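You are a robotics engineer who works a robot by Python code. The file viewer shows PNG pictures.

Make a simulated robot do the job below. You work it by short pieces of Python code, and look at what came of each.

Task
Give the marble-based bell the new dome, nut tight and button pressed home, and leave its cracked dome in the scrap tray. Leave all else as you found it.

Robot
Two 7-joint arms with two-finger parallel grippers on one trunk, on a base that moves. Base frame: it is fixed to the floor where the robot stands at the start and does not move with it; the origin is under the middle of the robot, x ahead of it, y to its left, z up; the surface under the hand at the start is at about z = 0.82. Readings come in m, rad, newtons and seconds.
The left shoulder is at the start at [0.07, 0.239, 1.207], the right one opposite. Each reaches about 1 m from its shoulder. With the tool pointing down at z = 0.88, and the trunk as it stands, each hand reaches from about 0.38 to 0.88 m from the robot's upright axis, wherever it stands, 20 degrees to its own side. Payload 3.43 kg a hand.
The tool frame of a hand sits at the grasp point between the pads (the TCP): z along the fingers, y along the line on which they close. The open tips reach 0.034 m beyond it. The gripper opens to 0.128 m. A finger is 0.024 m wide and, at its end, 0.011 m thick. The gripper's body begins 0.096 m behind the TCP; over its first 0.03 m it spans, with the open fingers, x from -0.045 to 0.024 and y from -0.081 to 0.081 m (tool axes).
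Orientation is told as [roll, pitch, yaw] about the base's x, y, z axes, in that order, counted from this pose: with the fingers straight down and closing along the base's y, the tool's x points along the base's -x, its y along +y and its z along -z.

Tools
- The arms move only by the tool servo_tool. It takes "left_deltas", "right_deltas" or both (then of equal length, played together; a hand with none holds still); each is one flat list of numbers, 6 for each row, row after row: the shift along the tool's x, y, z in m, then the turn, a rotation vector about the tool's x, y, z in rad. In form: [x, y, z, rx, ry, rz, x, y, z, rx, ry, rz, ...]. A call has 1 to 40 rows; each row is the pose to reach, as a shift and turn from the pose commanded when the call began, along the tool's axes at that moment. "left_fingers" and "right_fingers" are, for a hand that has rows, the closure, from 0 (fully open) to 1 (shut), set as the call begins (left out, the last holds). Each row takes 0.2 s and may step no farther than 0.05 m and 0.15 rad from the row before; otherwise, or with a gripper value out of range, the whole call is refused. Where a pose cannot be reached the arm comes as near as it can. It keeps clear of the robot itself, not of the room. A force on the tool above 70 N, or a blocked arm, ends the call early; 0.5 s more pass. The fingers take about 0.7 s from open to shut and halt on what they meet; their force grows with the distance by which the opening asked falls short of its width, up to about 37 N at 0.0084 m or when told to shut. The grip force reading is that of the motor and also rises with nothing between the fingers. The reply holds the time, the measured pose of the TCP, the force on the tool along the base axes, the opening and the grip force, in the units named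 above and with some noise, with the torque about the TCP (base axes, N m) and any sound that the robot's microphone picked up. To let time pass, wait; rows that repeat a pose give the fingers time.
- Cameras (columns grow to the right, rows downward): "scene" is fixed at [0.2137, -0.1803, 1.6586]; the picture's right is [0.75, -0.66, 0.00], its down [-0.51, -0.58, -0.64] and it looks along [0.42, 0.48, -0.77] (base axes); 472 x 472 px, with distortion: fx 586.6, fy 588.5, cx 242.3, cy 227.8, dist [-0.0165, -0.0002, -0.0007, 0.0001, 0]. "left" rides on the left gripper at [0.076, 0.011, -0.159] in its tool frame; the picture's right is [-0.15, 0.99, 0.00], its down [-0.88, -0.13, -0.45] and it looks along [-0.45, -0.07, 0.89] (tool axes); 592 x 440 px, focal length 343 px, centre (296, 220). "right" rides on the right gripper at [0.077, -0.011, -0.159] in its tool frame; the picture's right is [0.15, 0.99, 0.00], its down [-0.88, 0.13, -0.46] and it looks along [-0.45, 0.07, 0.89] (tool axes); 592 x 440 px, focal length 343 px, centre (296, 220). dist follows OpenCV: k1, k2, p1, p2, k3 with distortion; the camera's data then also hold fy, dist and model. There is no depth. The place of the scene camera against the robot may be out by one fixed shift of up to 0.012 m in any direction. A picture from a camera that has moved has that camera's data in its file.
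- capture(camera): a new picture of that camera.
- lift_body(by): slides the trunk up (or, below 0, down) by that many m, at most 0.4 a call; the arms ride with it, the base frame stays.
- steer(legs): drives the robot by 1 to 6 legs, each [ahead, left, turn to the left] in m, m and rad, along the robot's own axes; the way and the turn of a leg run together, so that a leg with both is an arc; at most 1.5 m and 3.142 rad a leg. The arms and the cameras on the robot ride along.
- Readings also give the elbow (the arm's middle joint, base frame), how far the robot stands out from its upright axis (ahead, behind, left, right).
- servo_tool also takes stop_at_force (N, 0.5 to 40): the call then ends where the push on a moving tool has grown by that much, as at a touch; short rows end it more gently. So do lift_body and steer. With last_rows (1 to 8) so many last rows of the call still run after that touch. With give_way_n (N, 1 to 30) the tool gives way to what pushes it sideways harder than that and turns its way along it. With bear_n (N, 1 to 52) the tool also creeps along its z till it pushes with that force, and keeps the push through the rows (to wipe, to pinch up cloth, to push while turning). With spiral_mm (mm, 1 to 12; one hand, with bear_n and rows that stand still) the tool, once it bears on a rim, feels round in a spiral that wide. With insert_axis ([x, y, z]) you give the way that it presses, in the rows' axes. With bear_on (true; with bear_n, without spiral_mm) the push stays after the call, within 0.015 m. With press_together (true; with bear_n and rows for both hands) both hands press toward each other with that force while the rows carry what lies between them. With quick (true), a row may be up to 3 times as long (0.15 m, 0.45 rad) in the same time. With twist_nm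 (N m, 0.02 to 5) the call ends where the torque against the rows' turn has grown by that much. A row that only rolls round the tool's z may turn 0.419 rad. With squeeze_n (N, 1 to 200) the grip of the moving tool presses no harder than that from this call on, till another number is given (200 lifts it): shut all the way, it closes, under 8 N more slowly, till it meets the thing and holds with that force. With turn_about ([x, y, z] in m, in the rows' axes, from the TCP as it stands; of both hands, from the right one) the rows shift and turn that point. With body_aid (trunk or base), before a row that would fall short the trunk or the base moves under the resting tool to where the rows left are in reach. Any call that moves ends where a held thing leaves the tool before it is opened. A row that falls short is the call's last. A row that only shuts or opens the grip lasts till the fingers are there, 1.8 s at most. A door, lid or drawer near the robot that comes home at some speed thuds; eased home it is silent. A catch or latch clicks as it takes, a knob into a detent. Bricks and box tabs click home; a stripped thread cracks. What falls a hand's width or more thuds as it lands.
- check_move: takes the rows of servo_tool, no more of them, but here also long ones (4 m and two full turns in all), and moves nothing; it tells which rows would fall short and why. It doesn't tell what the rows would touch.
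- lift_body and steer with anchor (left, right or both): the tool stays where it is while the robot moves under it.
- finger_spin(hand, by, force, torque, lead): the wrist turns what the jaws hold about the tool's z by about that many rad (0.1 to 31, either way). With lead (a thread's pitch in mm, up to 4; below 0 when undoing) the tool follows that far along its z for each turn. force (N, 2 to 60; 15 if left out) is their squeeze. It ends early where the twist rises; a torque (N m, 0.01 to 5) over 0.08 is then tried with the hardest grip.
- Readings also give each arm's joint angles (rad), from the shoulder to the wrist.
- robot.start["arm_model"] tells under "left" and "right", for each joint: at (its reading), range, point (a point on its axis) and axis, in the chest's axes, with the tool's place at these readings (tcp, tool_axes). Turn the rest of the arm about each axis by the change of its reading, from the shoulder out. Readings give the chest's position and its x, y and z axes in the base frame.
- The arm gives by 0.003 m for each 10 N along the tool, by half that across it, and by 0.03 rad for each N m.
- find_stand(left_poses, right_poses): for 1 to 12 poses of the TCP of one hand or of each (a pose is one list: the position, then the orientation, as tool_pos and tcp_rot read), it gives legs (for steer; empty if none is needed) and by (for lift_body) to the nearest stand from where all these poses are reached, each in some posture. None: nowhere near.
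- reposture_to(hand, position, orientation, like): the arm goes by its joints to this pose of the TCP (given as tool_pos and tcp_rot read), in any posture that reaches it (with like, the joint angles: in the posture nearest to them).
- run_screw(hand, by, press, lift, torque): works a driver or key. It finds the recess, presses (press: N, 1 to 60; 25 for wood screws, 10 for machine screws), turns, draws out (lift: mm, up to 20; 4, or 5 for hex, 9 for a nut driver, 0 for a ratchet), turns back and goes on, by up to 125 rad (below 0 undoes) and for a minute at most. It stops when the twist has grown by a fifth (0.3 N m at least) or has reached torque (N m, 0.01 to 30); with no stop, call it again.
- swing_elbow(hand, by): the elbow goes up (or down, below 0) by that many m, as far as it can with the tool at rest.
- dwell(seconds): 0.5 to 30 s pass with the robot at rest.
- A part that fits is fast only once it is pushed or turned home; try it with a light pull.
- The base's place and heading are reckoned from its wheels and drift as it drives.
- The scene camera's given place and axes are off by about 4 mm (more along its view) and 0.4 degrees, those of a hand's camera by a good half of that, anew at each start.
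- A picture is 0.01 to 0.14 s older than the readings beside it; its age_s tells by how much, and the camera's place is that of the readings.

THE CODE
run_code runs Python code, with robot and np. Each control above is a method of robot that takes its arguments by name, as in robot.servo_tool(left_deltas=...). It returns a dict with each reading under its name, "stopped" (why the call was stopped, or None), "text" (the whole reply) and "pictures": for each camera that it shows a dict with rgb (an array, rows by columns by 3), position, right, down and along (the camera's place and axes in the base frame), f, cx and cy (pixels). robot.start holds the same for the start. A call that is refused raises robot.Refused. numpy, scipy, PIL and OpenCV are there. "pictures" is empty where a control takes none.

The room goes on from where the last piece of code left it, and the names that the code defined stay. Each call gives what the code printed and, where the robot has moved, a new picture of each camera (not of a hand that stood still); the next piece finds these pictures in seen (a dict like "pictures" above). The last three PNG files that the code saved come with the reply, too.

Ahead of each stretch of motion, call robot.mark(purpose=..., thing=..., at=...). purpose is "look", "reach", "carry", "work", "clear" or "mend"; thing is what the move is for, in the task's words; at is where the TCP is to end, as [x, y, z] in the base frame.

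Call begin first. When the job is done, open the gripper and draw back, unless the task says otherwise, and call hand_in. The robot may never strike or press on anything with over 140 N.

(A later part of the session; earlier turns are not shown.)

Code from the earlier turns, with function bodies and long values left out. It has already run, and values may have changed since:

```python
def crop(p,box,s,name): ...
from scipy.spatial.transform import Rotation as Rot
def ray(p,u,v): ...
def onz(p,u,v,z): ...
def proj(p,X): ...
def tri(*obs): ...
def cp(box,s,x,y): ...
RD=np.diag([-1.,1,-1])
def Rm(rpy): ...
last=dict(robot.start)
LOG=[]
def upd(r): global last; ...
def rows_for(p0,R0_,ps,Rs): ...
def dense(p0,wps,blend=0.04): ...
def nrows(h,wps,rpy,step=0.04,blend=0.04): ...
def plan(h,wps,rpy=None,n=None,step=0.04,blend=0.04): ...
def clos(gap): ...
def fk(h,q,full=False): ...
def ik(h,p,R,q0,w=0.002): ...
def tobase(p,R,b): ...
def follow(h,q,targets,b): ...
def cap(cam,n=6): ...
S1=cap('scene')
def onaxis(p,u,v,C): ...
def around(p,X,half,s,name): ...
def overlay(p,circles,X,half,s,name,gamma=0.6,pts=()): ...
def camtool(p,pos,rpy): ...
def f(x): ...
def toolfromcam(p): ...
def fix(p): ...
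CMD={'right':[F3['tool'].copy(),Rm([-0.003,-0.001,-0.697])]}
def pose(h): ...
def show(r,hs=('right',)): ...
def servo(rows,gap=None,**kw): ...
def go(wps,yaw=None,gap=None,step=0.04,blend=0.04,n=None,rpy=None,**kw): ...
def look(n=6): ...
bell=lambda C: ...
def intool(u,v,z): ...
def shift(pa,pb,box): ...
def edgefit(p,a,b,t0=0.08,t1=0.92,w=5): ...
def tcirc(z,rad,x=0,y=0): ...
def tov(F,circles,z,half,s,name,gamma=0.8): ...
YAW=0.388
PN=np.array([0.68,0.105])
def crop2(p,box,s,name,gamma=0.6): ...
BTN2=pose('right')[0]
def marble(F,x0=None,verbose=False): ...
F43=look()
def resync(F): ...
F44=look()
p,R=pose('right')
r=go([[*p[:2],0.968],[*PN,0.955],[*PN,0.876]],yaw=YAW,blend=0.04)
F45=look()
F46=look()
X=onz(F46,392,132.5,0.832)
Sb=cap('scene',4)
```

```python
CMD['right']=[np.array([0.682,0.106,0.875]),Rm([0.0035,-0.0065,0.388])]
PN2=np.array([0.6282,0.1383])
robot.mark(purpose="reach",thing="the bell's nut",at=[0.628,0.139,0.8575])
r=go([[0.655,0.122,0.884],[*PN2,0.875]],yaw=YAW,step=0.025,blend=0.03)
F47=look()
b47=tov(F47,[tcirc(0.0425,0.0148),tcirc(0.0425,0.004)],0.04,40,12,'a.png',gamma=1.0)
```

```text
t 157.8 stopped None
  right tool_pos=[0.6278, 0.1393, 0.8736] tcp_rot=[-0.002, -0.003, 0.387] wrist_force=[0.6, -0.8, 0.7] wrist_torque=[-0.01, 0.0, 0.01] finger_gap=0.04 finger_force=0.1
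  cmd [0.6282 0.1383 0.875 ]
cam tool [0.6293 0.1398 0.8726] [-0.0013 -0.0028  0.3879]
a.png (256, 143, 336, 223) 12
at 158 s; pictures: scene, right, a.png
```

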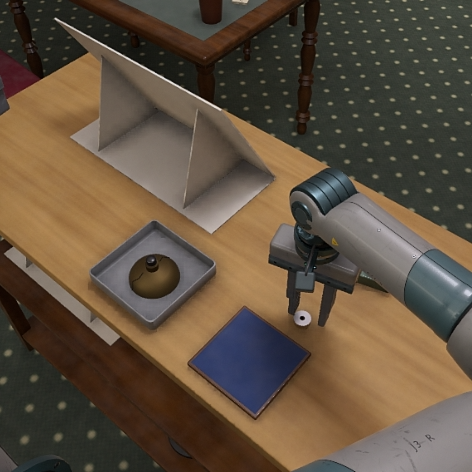

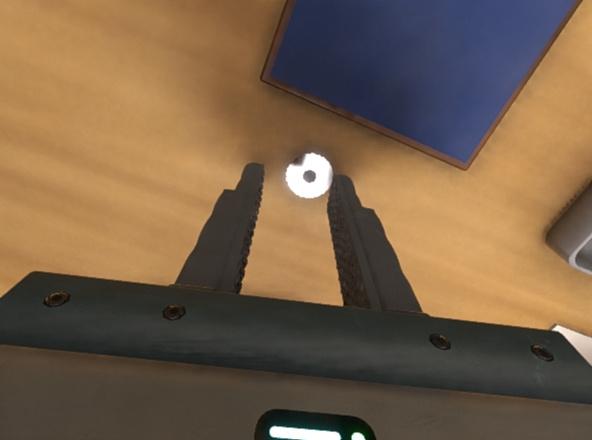

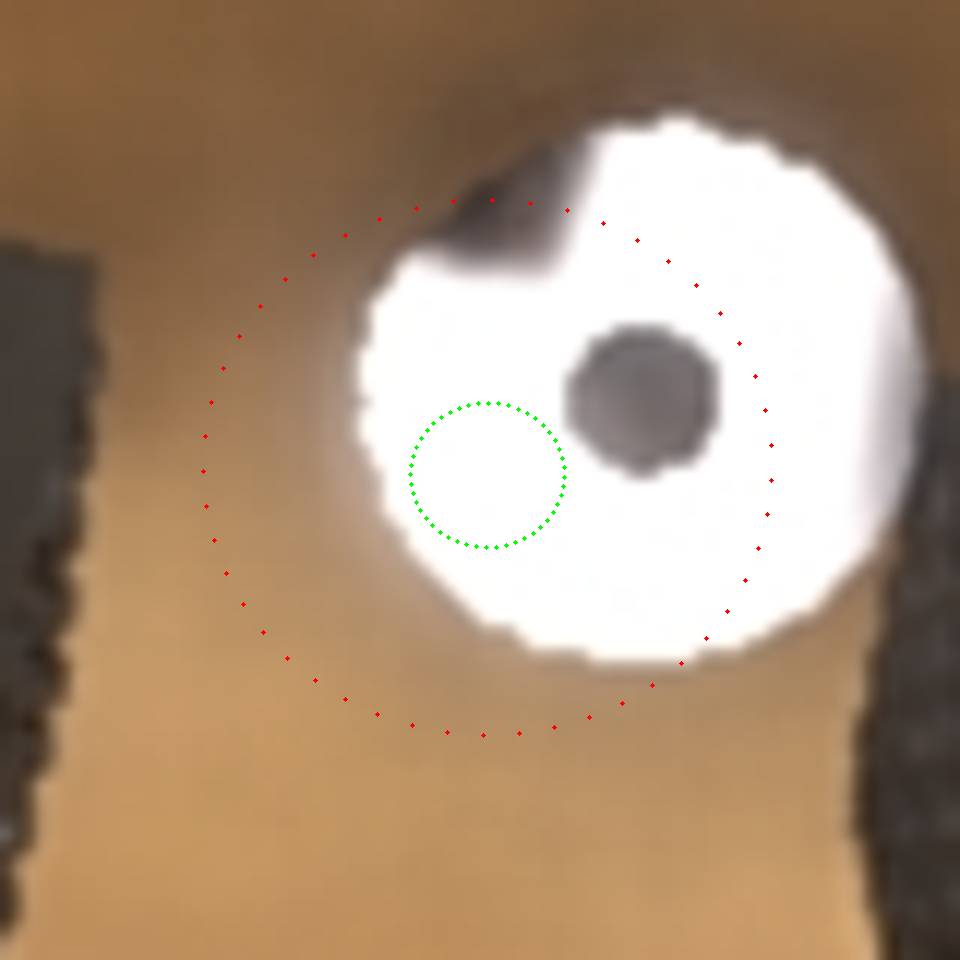

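```python
F48=look(); print('still?',shift(F47,F48,(284,150,330,200)))
d=intool(*cp(b47,12,643,400),0.042); print(d)
p,R=pose('right'); PN3=(p+R@np.array([d[0],d[1],0]))[:2]; print(PN3)
r=go([[*PN3,0.872],[*PN3,0.858]],gap=0.05,step=0.008,blend=0.004,stop_at_force=5)
F49=look()
b49=tov(F49,[tcirc(0.0255,0.0148),tcirc(0.0255,0.004)],0.0245,40,12,'a.png',gamma=1.0)
```

```text
cam tool [0.6293 0.1398 0.8726] [-0.0013 -0.0028  0.3879]
still? [-0.015  -0.0118  0.9999]
[0.0055 0.0073 0.042 ]
[0.6204 0.143 ]
t 159.4 stopped None
  right tool_pos=[0.6197, 0.1429, 0.856] tcp_rot=[-0.002, -0.001, 0.387] wrist_force=[-0.3, -0.7, 0.0] wrist_torque=[0.01, -0.01, 0.01] finger_gap=0.0495 finger_force=0.0
  cmd [0.6204 0.143  0.858 ]
cam tool [0.6211 0.1442 0.856 ] [ 0.0011 -0.0022  0.3887]
a.png (256, 153, 336, 233) 12
at 159 s; pictures: scene, right, a.png
```

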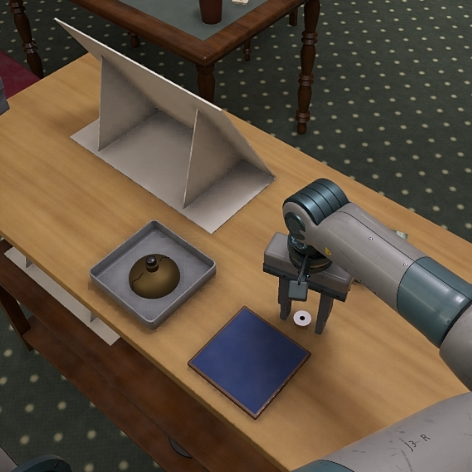

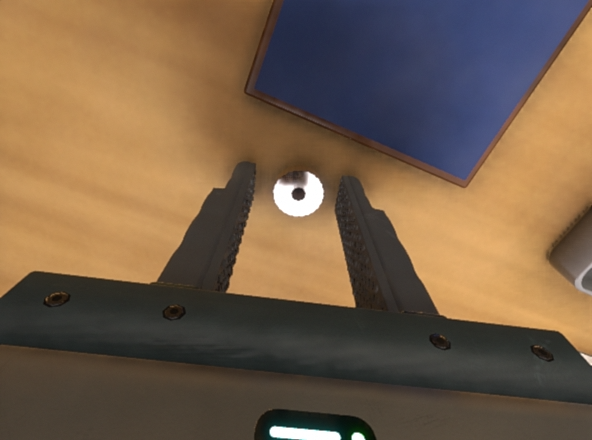

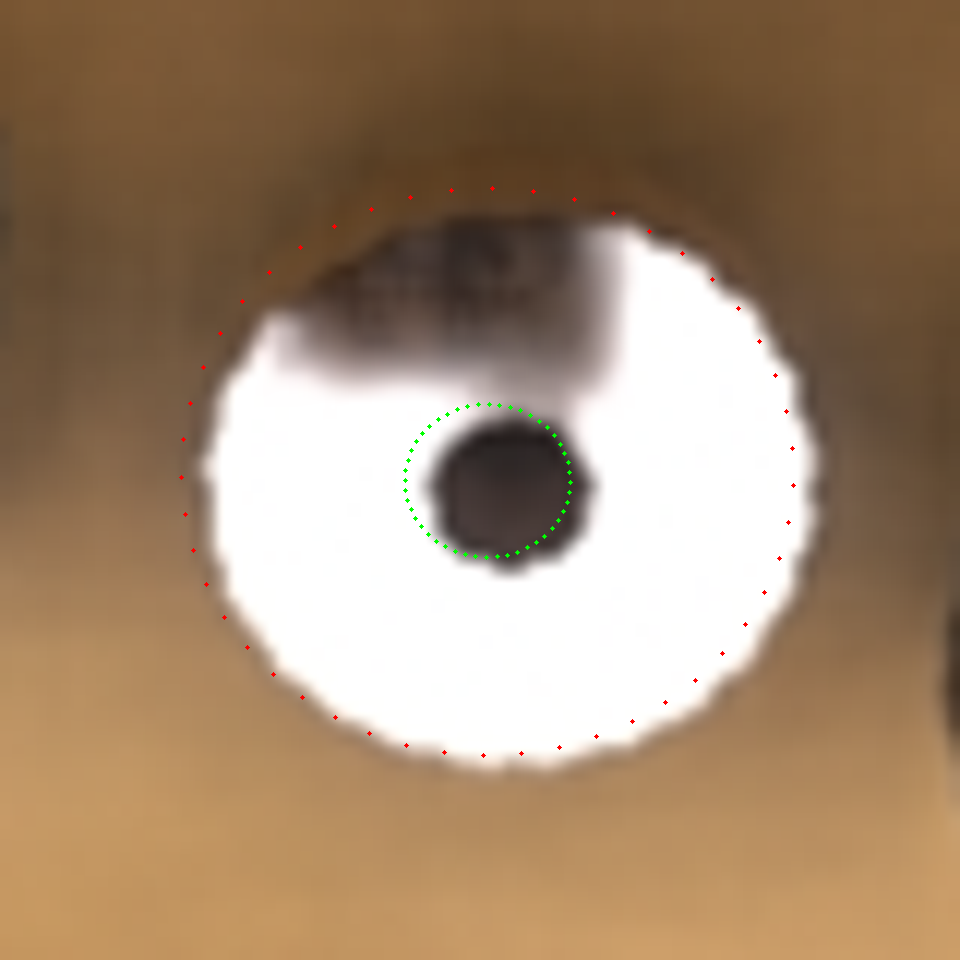

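```python
r=servo([0]*6,gap=0,squeeze_n=25)
F50=look()
b50=tov(F50,[tcirc(0.0245,0.0148),tcirc(0.0245,0.004)],0.0245,40,12,'a.png',gamma=1.0)
if 0.025<r['right_finger_gap']<0.031:
    robot.mark(purpose="carry",thing="the bell's nut",at=[0.8,0.164,0.94])
    C7=np.array([0.8002,0.1637])
    r=go([[*PN3,0.90],[0.72,0.155,0.968],[*C7,0.972],[*C7,0.954]],blend=0.04)
    F51=look(); print(*marble(F51))
    b=tov(F51,[tcirc(0.0245,0.0148),tcirc(0.0245,0.004)],0.0245,40,12,'b.png',gamma=1.0)
    Sb=cap('scene',4); crop(Sb,(310,190,420,300),8,'c.png')
    print('bell moved?',shift(S1,Sb,(318,255,345,280)),shift(S1,Sb,(375,272,398,296)))
```

```text
t 161.2 stopped None
  right tool_pos=[0.6209, 0.1433, 0.8564] tcp_rot=[-0.002, -0.003, 0.387] wrist_force=[0.0, -0.8, 0.0] wrist_torque=[0.02, -0.01, 0.02] finger_gap=0.0273 finger_force=21.5
   left_mean force [0.04, -0.08, 0.08]
   right_mean force [-0.14, 0.01, 0.18]
  cmd [0.6204 0.143  0.858 ]
cam tool [0.6218 0.1437 0.8564] [ 0.0003 -0.0049  0.3895]
a.png (256, 153, 336, 233) 12
t 163.5 stopped None
  right tool_pos=[0.7982, 0.1643, 0.9535] tcp_rot=[-0.002, -0.004, 0.388] wrist_force=[0.6, 0.0, -0.3] wrist_torque=[-0.04, 0.0, -0.07] finger_gap=0.0273 finger_force=21.4
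  cmd [0.8002 0.1637 0.954 ]
cam tool [0.8005 0.1647 0.9539] [-0.002  -0.0023  0.3903]
[-1.4362  0.7276 43.2564] 0.4222 0.195
b.png (256, 153, 336, 233) 12
bell moved? [-0.1325  0.0359  0.9591] [-0.0556  0.036   0.9214]
at 164 s; pictures: scene, right, a.png, b.png, c.png
```

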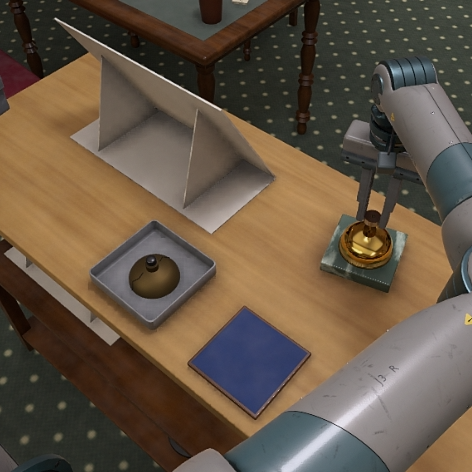

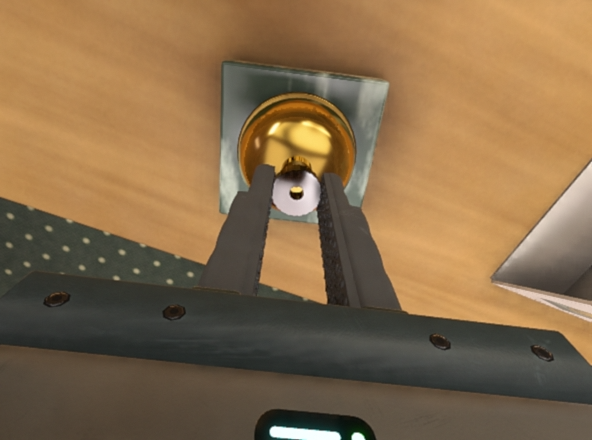

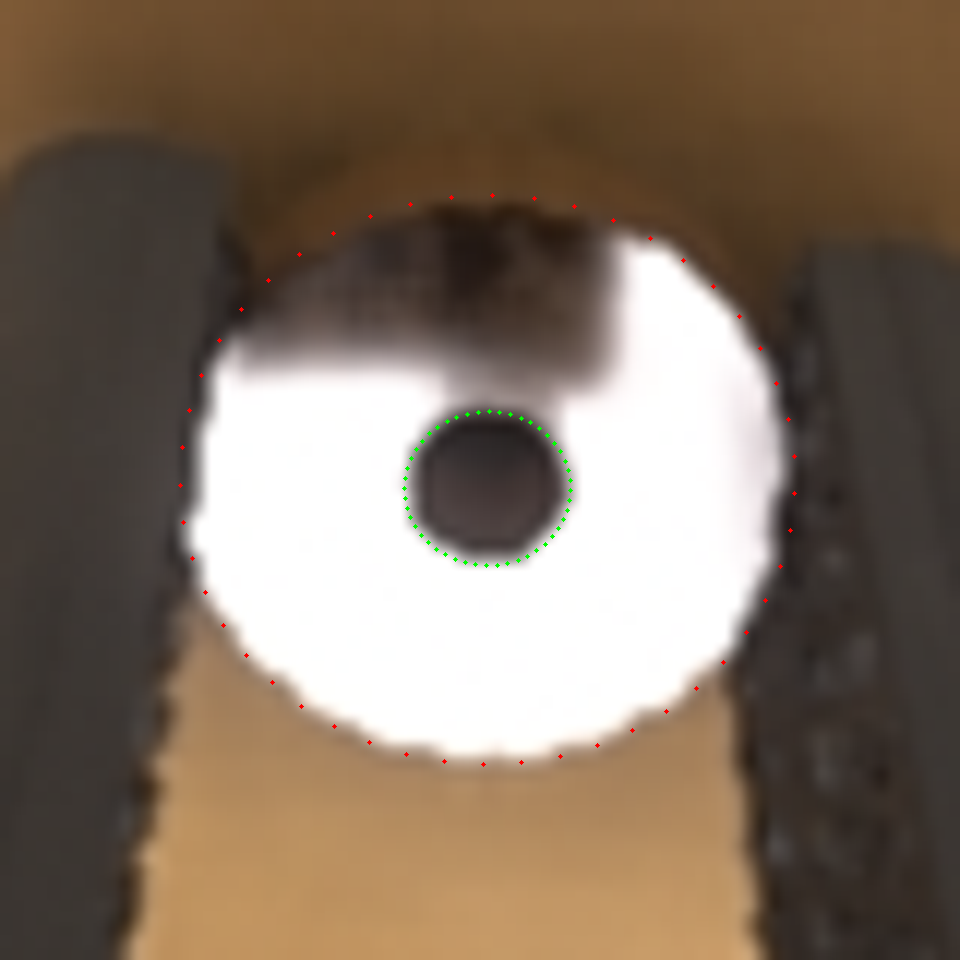

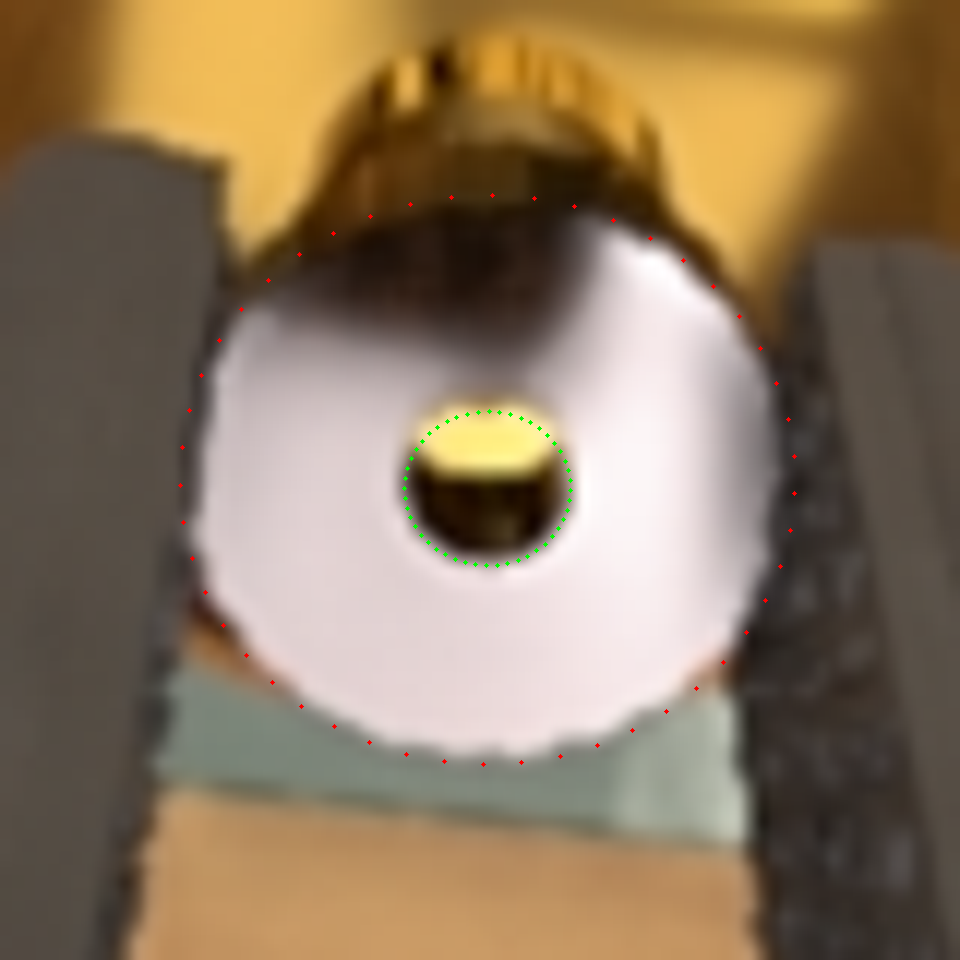

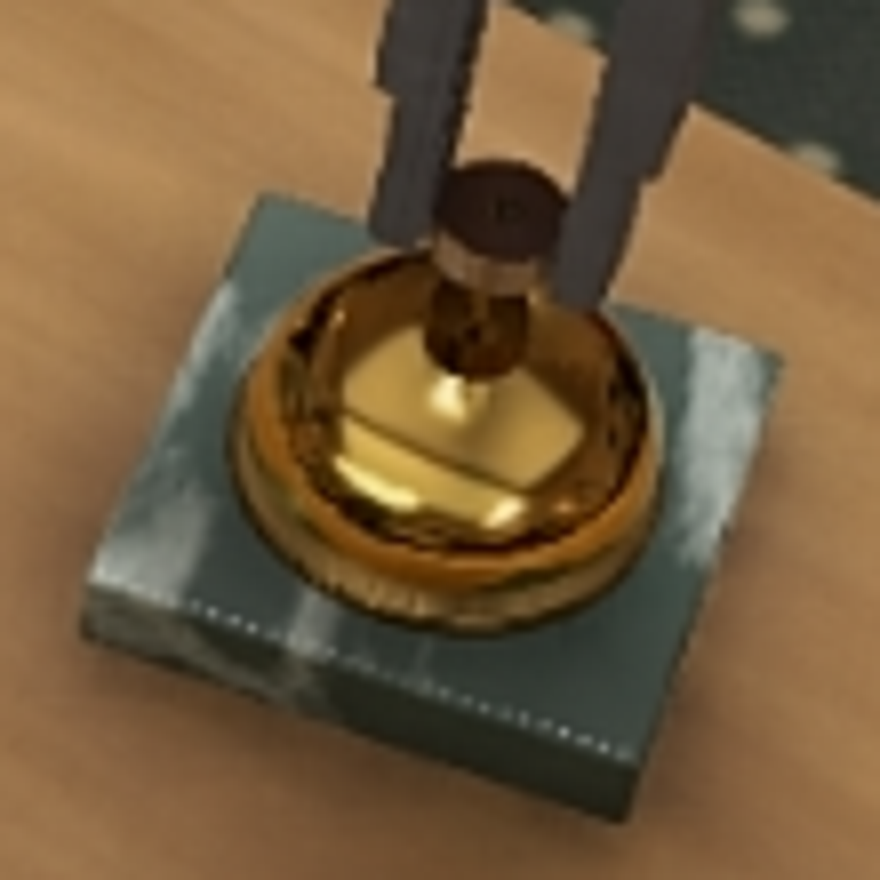

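```python
p,R=pose('right'); C8=(p+R@np.array([-0.0012,0,0]))[:2]; print(C8)
r=go([[*C8,0.951],[*C8,0.935]],step=0.004,blend=0.002,stop_at_force=4)
F52=look(); print(*marble(F52))
b=tov(F52,[tcirc(0.0245,0.0148),tcirc(0.0245,0.004)],0.0245,40,12,'b.png',gamma=0.7)
```

```text
[0.8013 0.1642]
t 165.5 stopped stopped in row 7 (right hand): the force on the tool changed by as much as was asked; the commanded pose now lies on the row's line, as far along as the tool got
  right tool_pos=[0.8004, 0.1656, 0.9385] tcp_rot=[0.0, -0.004, 0.388] wrist_force=[-0.5, 2.1, 0.3] wrist_torque=[0.04, 0.03, 0.01] finger_gap=0.0273 finger_force=21.9
   stopped in row 7 (right hand) the force on the tool changed by as much as was asked; the commanded pose now lies on the row's line, as far along as the tool got
  (cmd z resynced)
  cmd [0.8013 0.1642 0.9385]
cam tool [0.8009 0.1661 0.938 ] [ 0.001  -0.0032  0.3897]
[ 0.366   0.6718 27.623 ] 0.4226 0.177
b.png (256, 153, 336, 233) 12
at 165 s; pictures: scene, right, b.png
```

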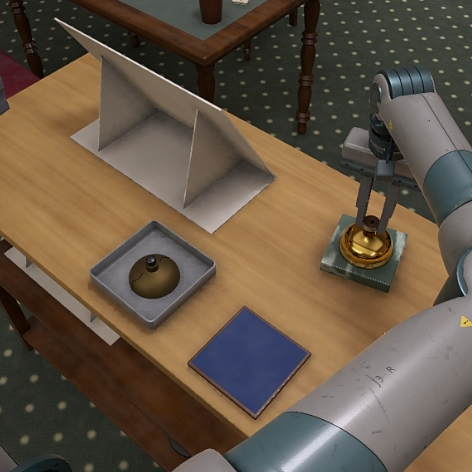

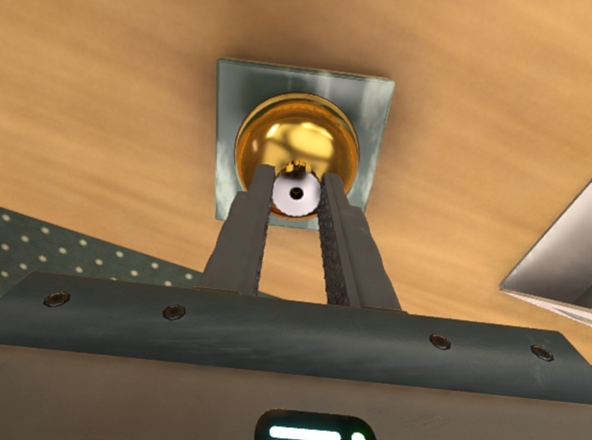

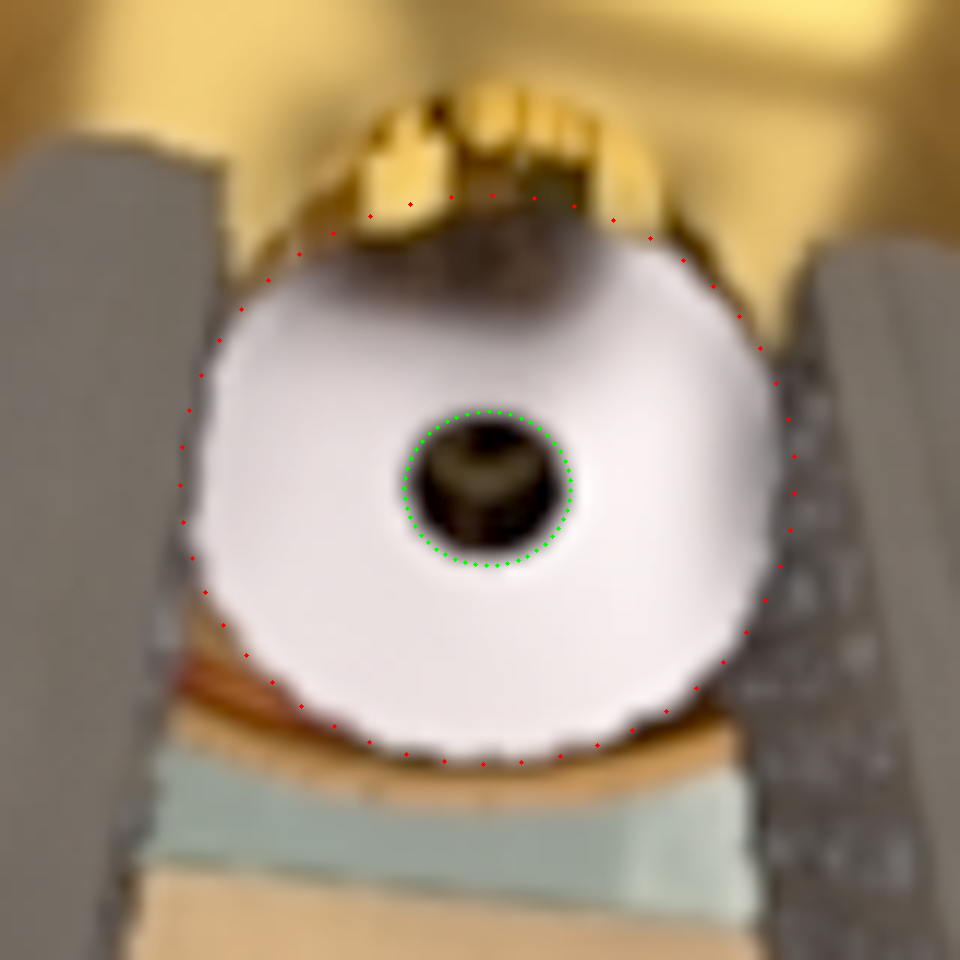

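```python
robot.mark(purpose="work",thing="the bell's nut",at=[0.8008,0.1655,0.933])
r=upd(robot.finger_spin(hand='right',by=28,force=15,lead=1.25)); show(r); print(r['text'][-300:])
F53=look(); Sb=cap('scene',4)
print('bell moved?',shift(S1,Sb,(318,255,345,280)),shift(S1,Sb,(375,272,398,296)))
crop(Sb,(310,190,420,300),8,'c.png')
b=tov(F53,[tcirc(0.0245,0.0148),tcirc(0.0245,0.004)],0.0245,40,12,'a.png')
```

```text
t 236.2 stopped it turns too hard, or the strokes slip, at about 0.39 N m
  right tool_pos=[0.7998, 0.1653, 0.9336] tcp_rot=[0.001, 0.006, -0.278] wrist_force=[-0.1, -0.1, -0.6] wrist_torque=[-0.02, -0.01, 0.01] finger_gap=0.0427 finger_force=0.0
   left_mean force [-0.07, -0.02, 0.17]
   right_mean force [0.44, 0.43, 0.07]
   fingers rolled 25.779
   strokes 12
ding: [0.0317, 0.1295, 0.296]
stands out: [0.803, 0.299, 0.67, 0.47]
chest position: [0.0344, 0.1338, 1.209]
chest axes: [[0.9565, 0.2916, -0.0042], [-0.2916, 0.9565, -0.001], [0.0037, 0.0022, 1.0]]
fingers rolled: 25.779
strokes: 12
stopped: it turns too hard, or the strokes slip, at about 0.39 N m
cam tool [0.8011 0.1648 0.9347] [ 0.0015  0.0053 -0.2764]
bell moved? [-0.019   0.016   0.9781] [-0.1322  0.0654  0.9219]
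a.png (256, 153, 336, 233) 12
at 236 s; pictures: scene, right, c.png, a.png
```

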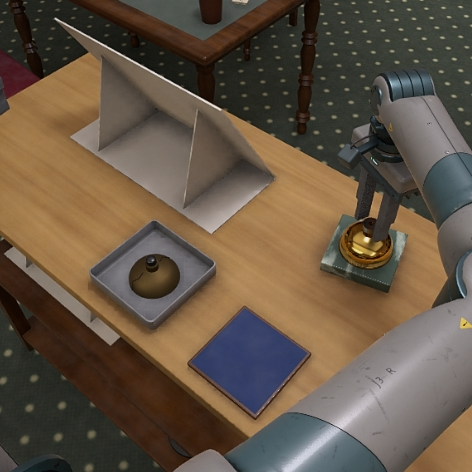

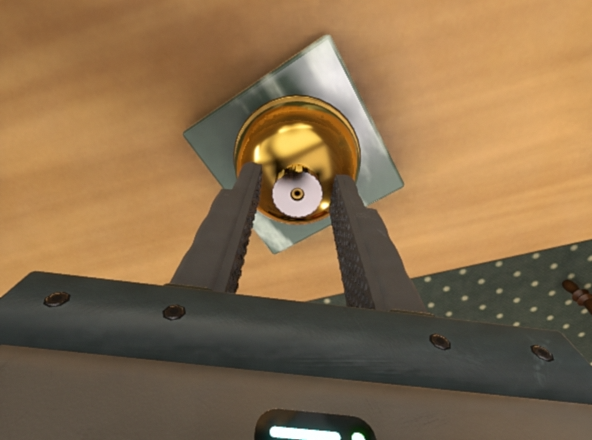

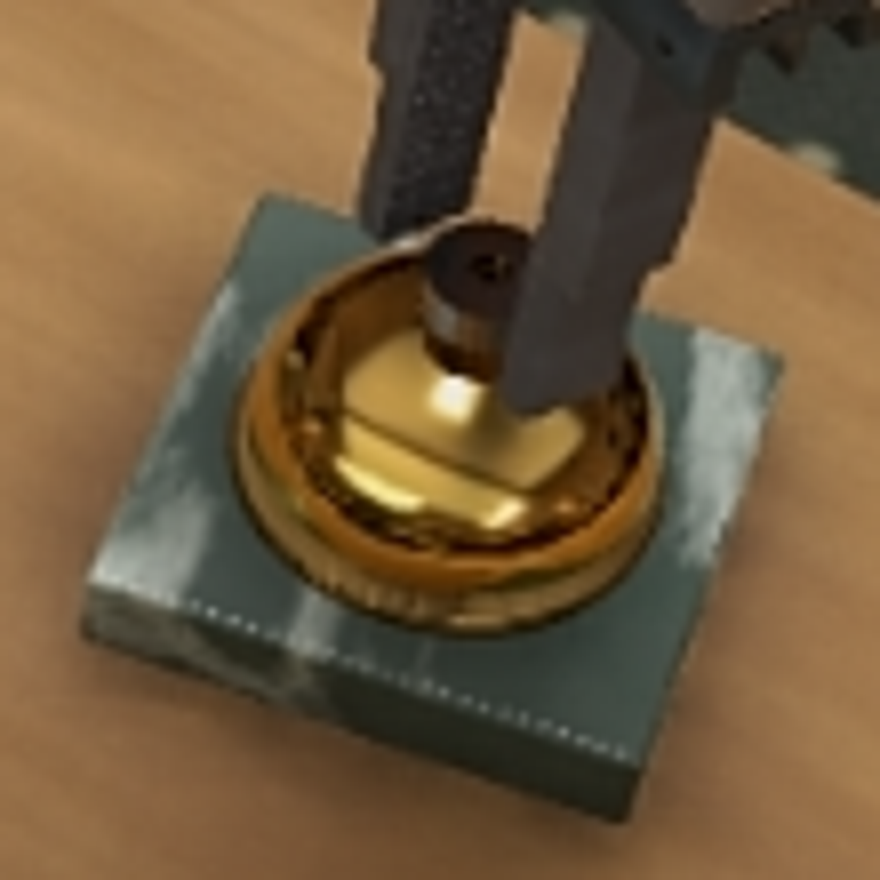

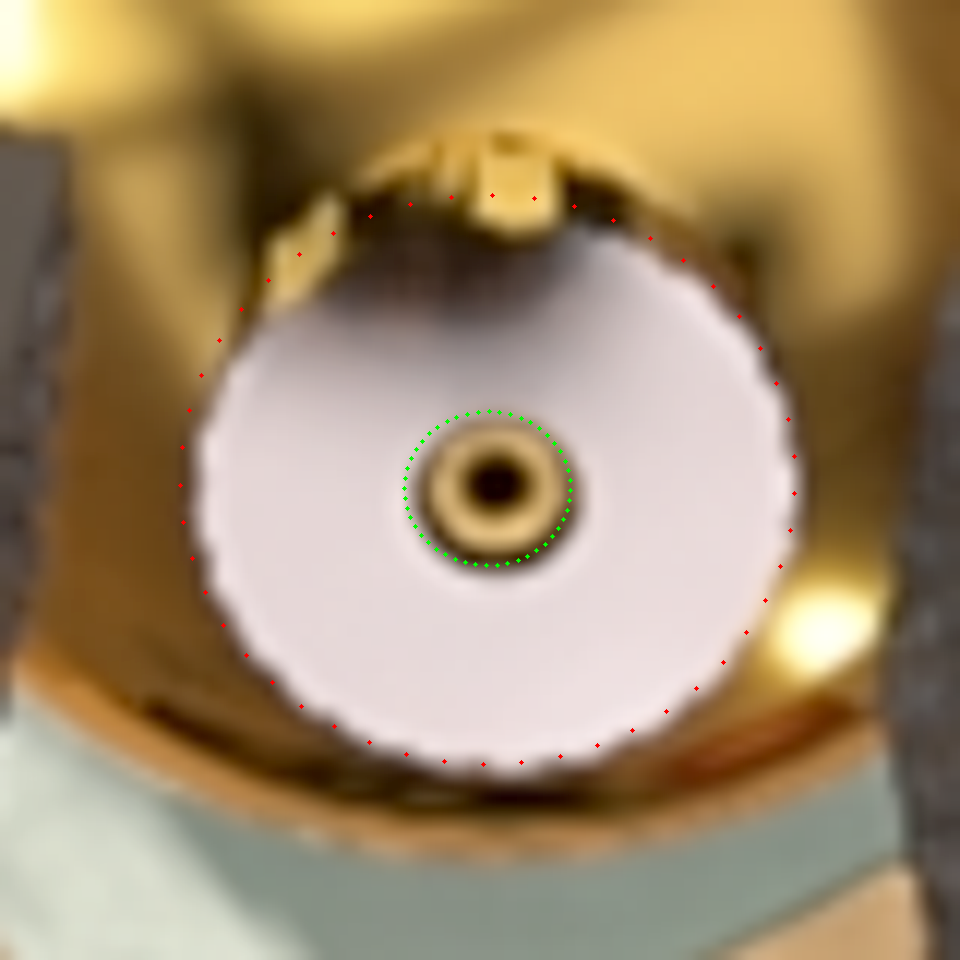

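```python
resync(F53); p,R=pose('right')
robot.mark(purpose="reach",thing="the bell's button",at=[0.494,0.379,0.9])
BT=BTN2[:2]
r=go([[*p[:2],0.985],[0.60,0.265,0.98],[*BT,0.96],[*BT,0.922]],yaw=YAW,gap=0.036,blend=0.035)
F54=look()
b54=tov(F54,[tcirc(0.046,0.0083),tcirc(0.057,0.0083),tcirc(0.057,0.011)],0.045,40,12,'a.png',gamma=0.6)
```

```text
resync [0.8002 0.1643 0.9348] [ 0.0013  0.0057 -0.2772]
t 240.1 stopped None
  right tool_pos=[0.4957, 0.3803, 0.923] tcp_rot=[0.001, -0.004, 0.387] wrist_force=[0.2, 0.4, 0.5] wrist_torque=[-0.02, 0.0, -0.04] finger_gap=0.0355 finger_force=0.1
  cmd [0.4941 0.3785 0.922 ]
cam tool [0.4977 0.3815 0.9214] [ 0.0021 -0.0042  0.3889]
a.png (256, 140, 336, 220) 12
at 240 s; pictures: scene, right, a.png
```

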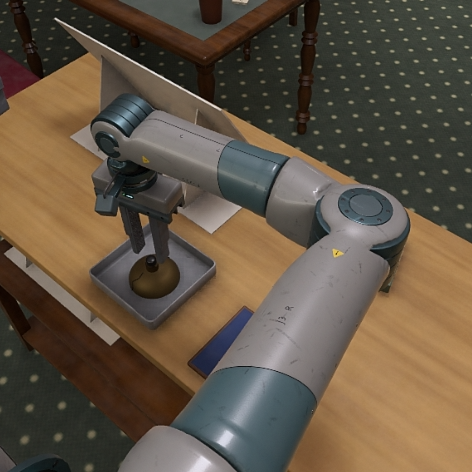

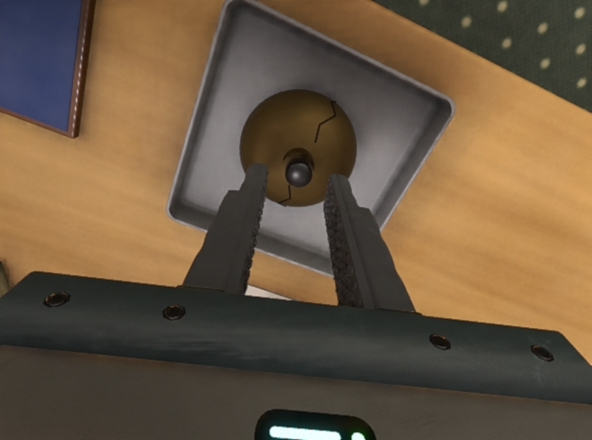

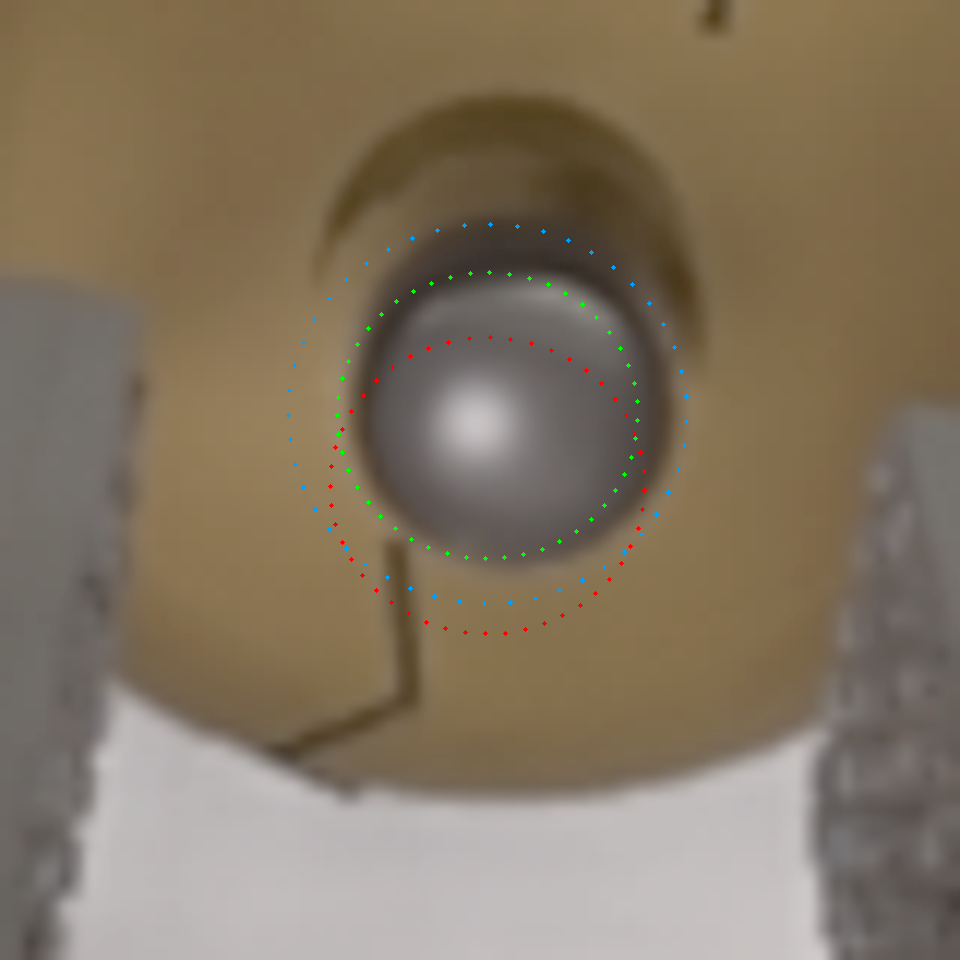

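```python
print(intool(*cp(b54,12,514,422),0.047))
p,R=pose('right'); B4=(p+R@np.array([0.003,0.0007,0]))[:2]
r=go([[*B4,0.912],[*B4,0.8998]],step=0.009,blend=0.004,gap=0.028,stop_at_force=5)
r=servo([0]*6,gap=0,squeeze_n=35)
F55=look()
b=tov(F55,[tcirc(0.0245,0.0083),tcirc(0.0355,0.0083),tcirc(0.0355,0.011)],0.03,40,12,'a.png',gamma=0.6)
```

```text
[0.0035 0.0009 0.047 ]
t 241.5 stopped None
  right tool_pos=[0.4919, 0.3786, 0.8985] tcp_rot=[0.0, -0.002, 0.387] wrist_force=[-1.3, -0.4, -0.1] wrist_torque=[-0.02, 0.0, -0.02] finger_gap=0.0297 finger_force=0.1
  cmd [0.4911 0.378  0.8998]
t 242.3 stopped None
  right tool_pos=[0.4918, 0.3796, 0.8986] tcp_rot=[0.0, -0.002, 0.387] wrist_force=[-0.2, -0.4, -0.4] wrist_torque=[-0.04, 0.01, -0.03] finger_gap=0.016 finger_force=36.7
   left_mean force [0.08, -0.11, -0.23]
   right_mean force [-0.25, 0.26, 0.15]
  cmd [0.4911 0.378  0.8998]
cam tool [0.4936 0.379  0.8986] [-0.0005 -0.0015  0.3892]
a.png (256, 149, 336, 229) 12
at 242 s; pictures: scene, right, a.png
```

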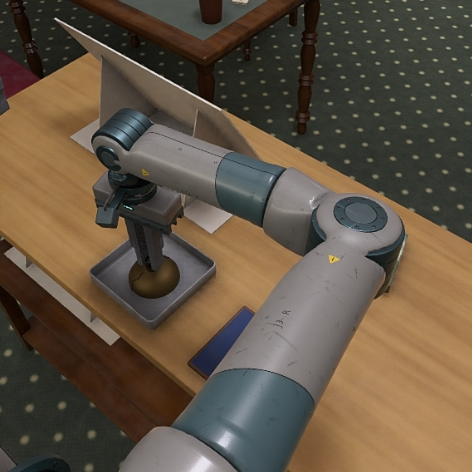

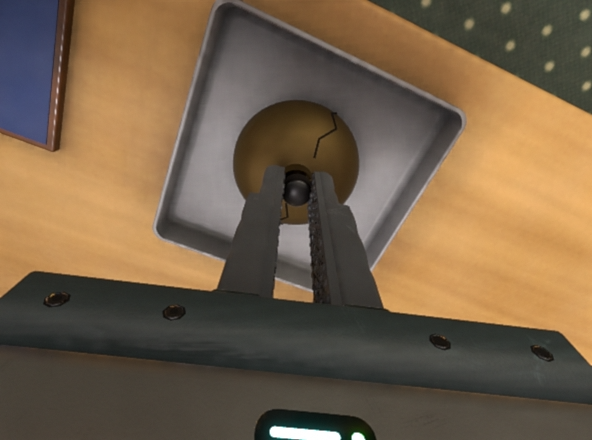

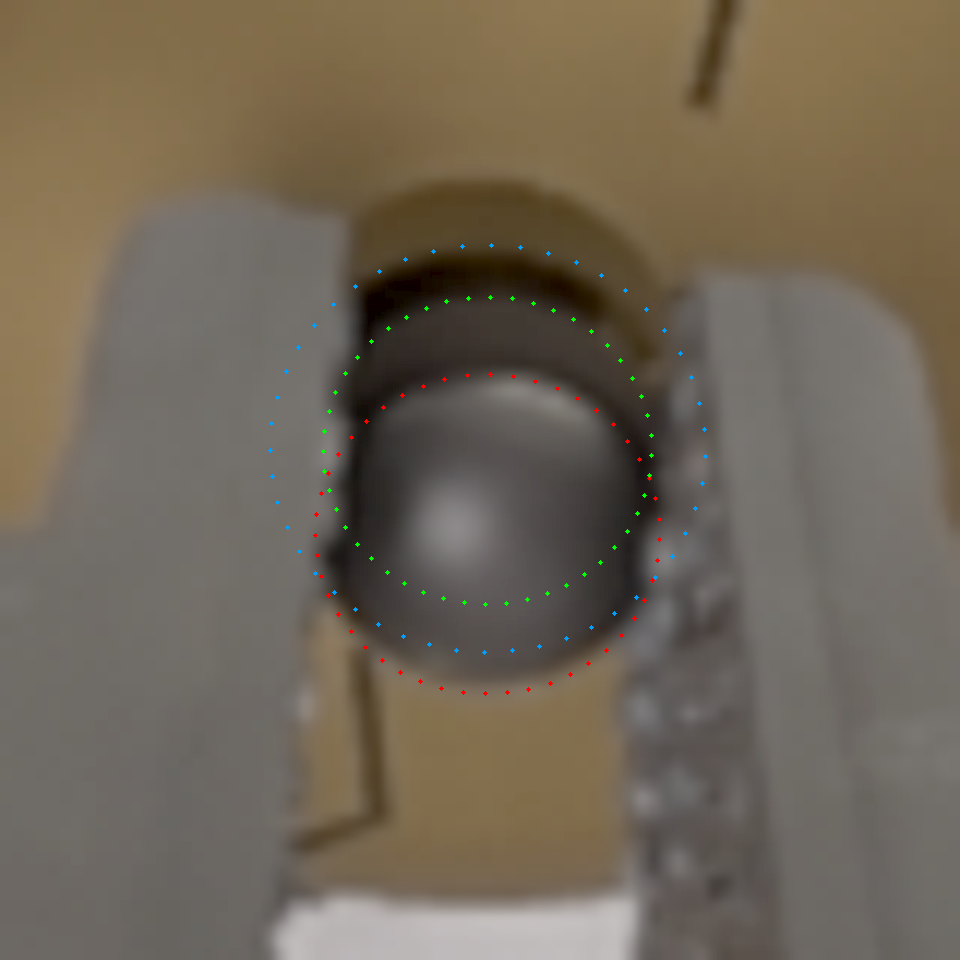

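```python
robot.mark(purpose="carry",thing="the bell's button",at=[0.8,0.165,0.975])
C9=np.array([0.7998,0.1645])
r=go([[*B4,0.965],[0.60,0.265,0.99],[*C9,1.008],[*C9,0.986]],blend=0.028)
F56=look(10); print(*marble(F56)); Sb=cap('scene',8)
crop2(Sb,(345,185,405,245),15,'c.png')
b56=tov(F56,[tcirc(0.0635,0.0012)],0.0635,24,20,'a.png',gamma=0.8)
```

```text
t 246.5 stopped None
  right tool_pos=[0.7982, 0.1661, 0.9852] tcp_rot=[0.0, -0.002, 0.387] wrist_force=[-1.0, 1.2, -0.4] wrist_torque=[-0.02, -0.01, -0.02] finger_gap=0.016 finger_force=37.4
  cmd [0.7998 0.1645 0.986 ]
cam tool [0.8001 0.1658 0.9844] [ 0.0015 -0.0006  0.3893]
[-1.5593 -0.1695 74.0818] 0.4208 0.17
a.png (272, 147, 320, 195) 20
at 246 s; pictures: scene, right, c.png, a.png
```

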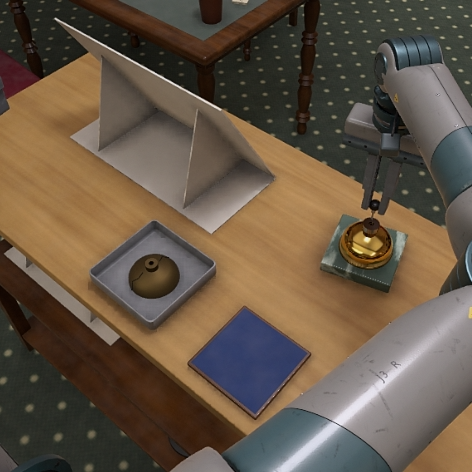

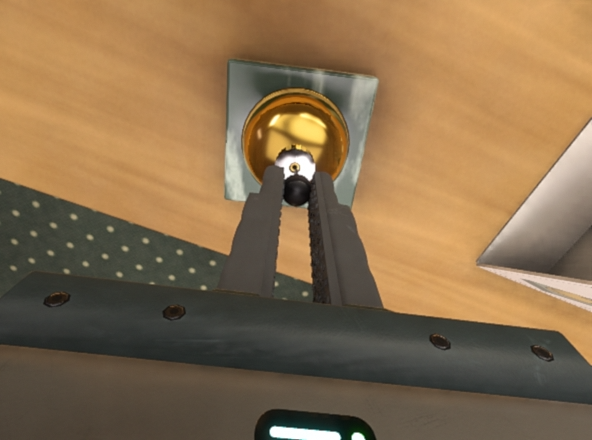

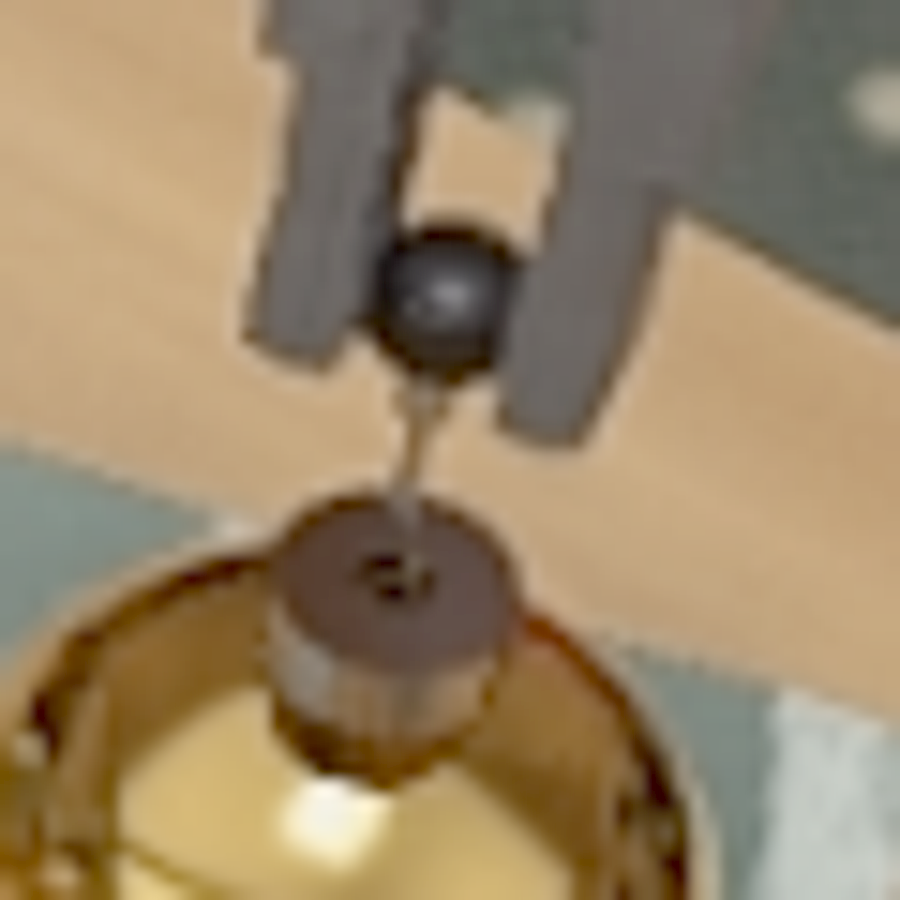

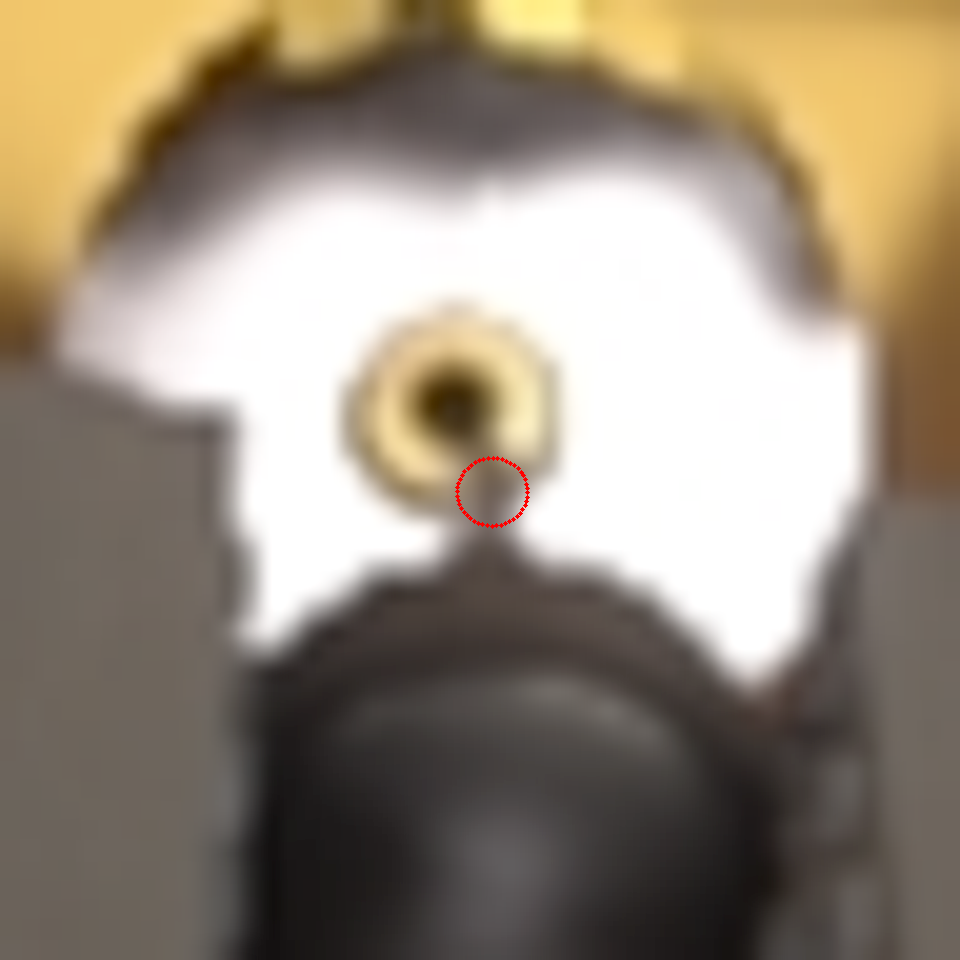

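```python
print('hole',intool(*cp(b56,20,455,403),0.0768)*1000,'tip',intool(*cp(b56,20,490,460),0.066)*1000)
p,R=pose('right'); C10=(p+R@np.array([-0.0011,-0.0006,0]))[:2]; print(C10)
r=go([[*C10,0.9795]],n=3,stop_at_force=3)
F57=look(10); print(*marble(F57)); Sb=cap('scene',8)
crop2(Sb,(345,185,405,245),15,'c.png')
b57=tov(F57,[tcirc(0.066,0.0012,0.0002)],0.0635,24,20,'a.png',gamma=1.0)
```

```text
hole [-1.402  -1.1408 76.8   ] tip [ 0.2939 -0.1242 66.    ]
[0.801  0.1644]
t 247.4 stopped None
  right tool_pos=[0.8014, 0.1656, 0.9788] tcp_rot=[0.001, 0.0, 0.388] wrist_force=[0.4, 1.1, 0.9] wrist_torque=[0.01, 0.01, 0.0] finger_gap=0.016 finger_force=37.3
  cmd [0.801  0.1644 0.9795]
cam tool [0.8012 0.1652 0.9777] [-0.0001 -0.      0.3871]
[ 0.4996  0.791  67.5093] 0.4213 0.212
a.png (272, 147, 320, 195) 20
at 247 s; pictures: scene, right, c.png, a.png
```

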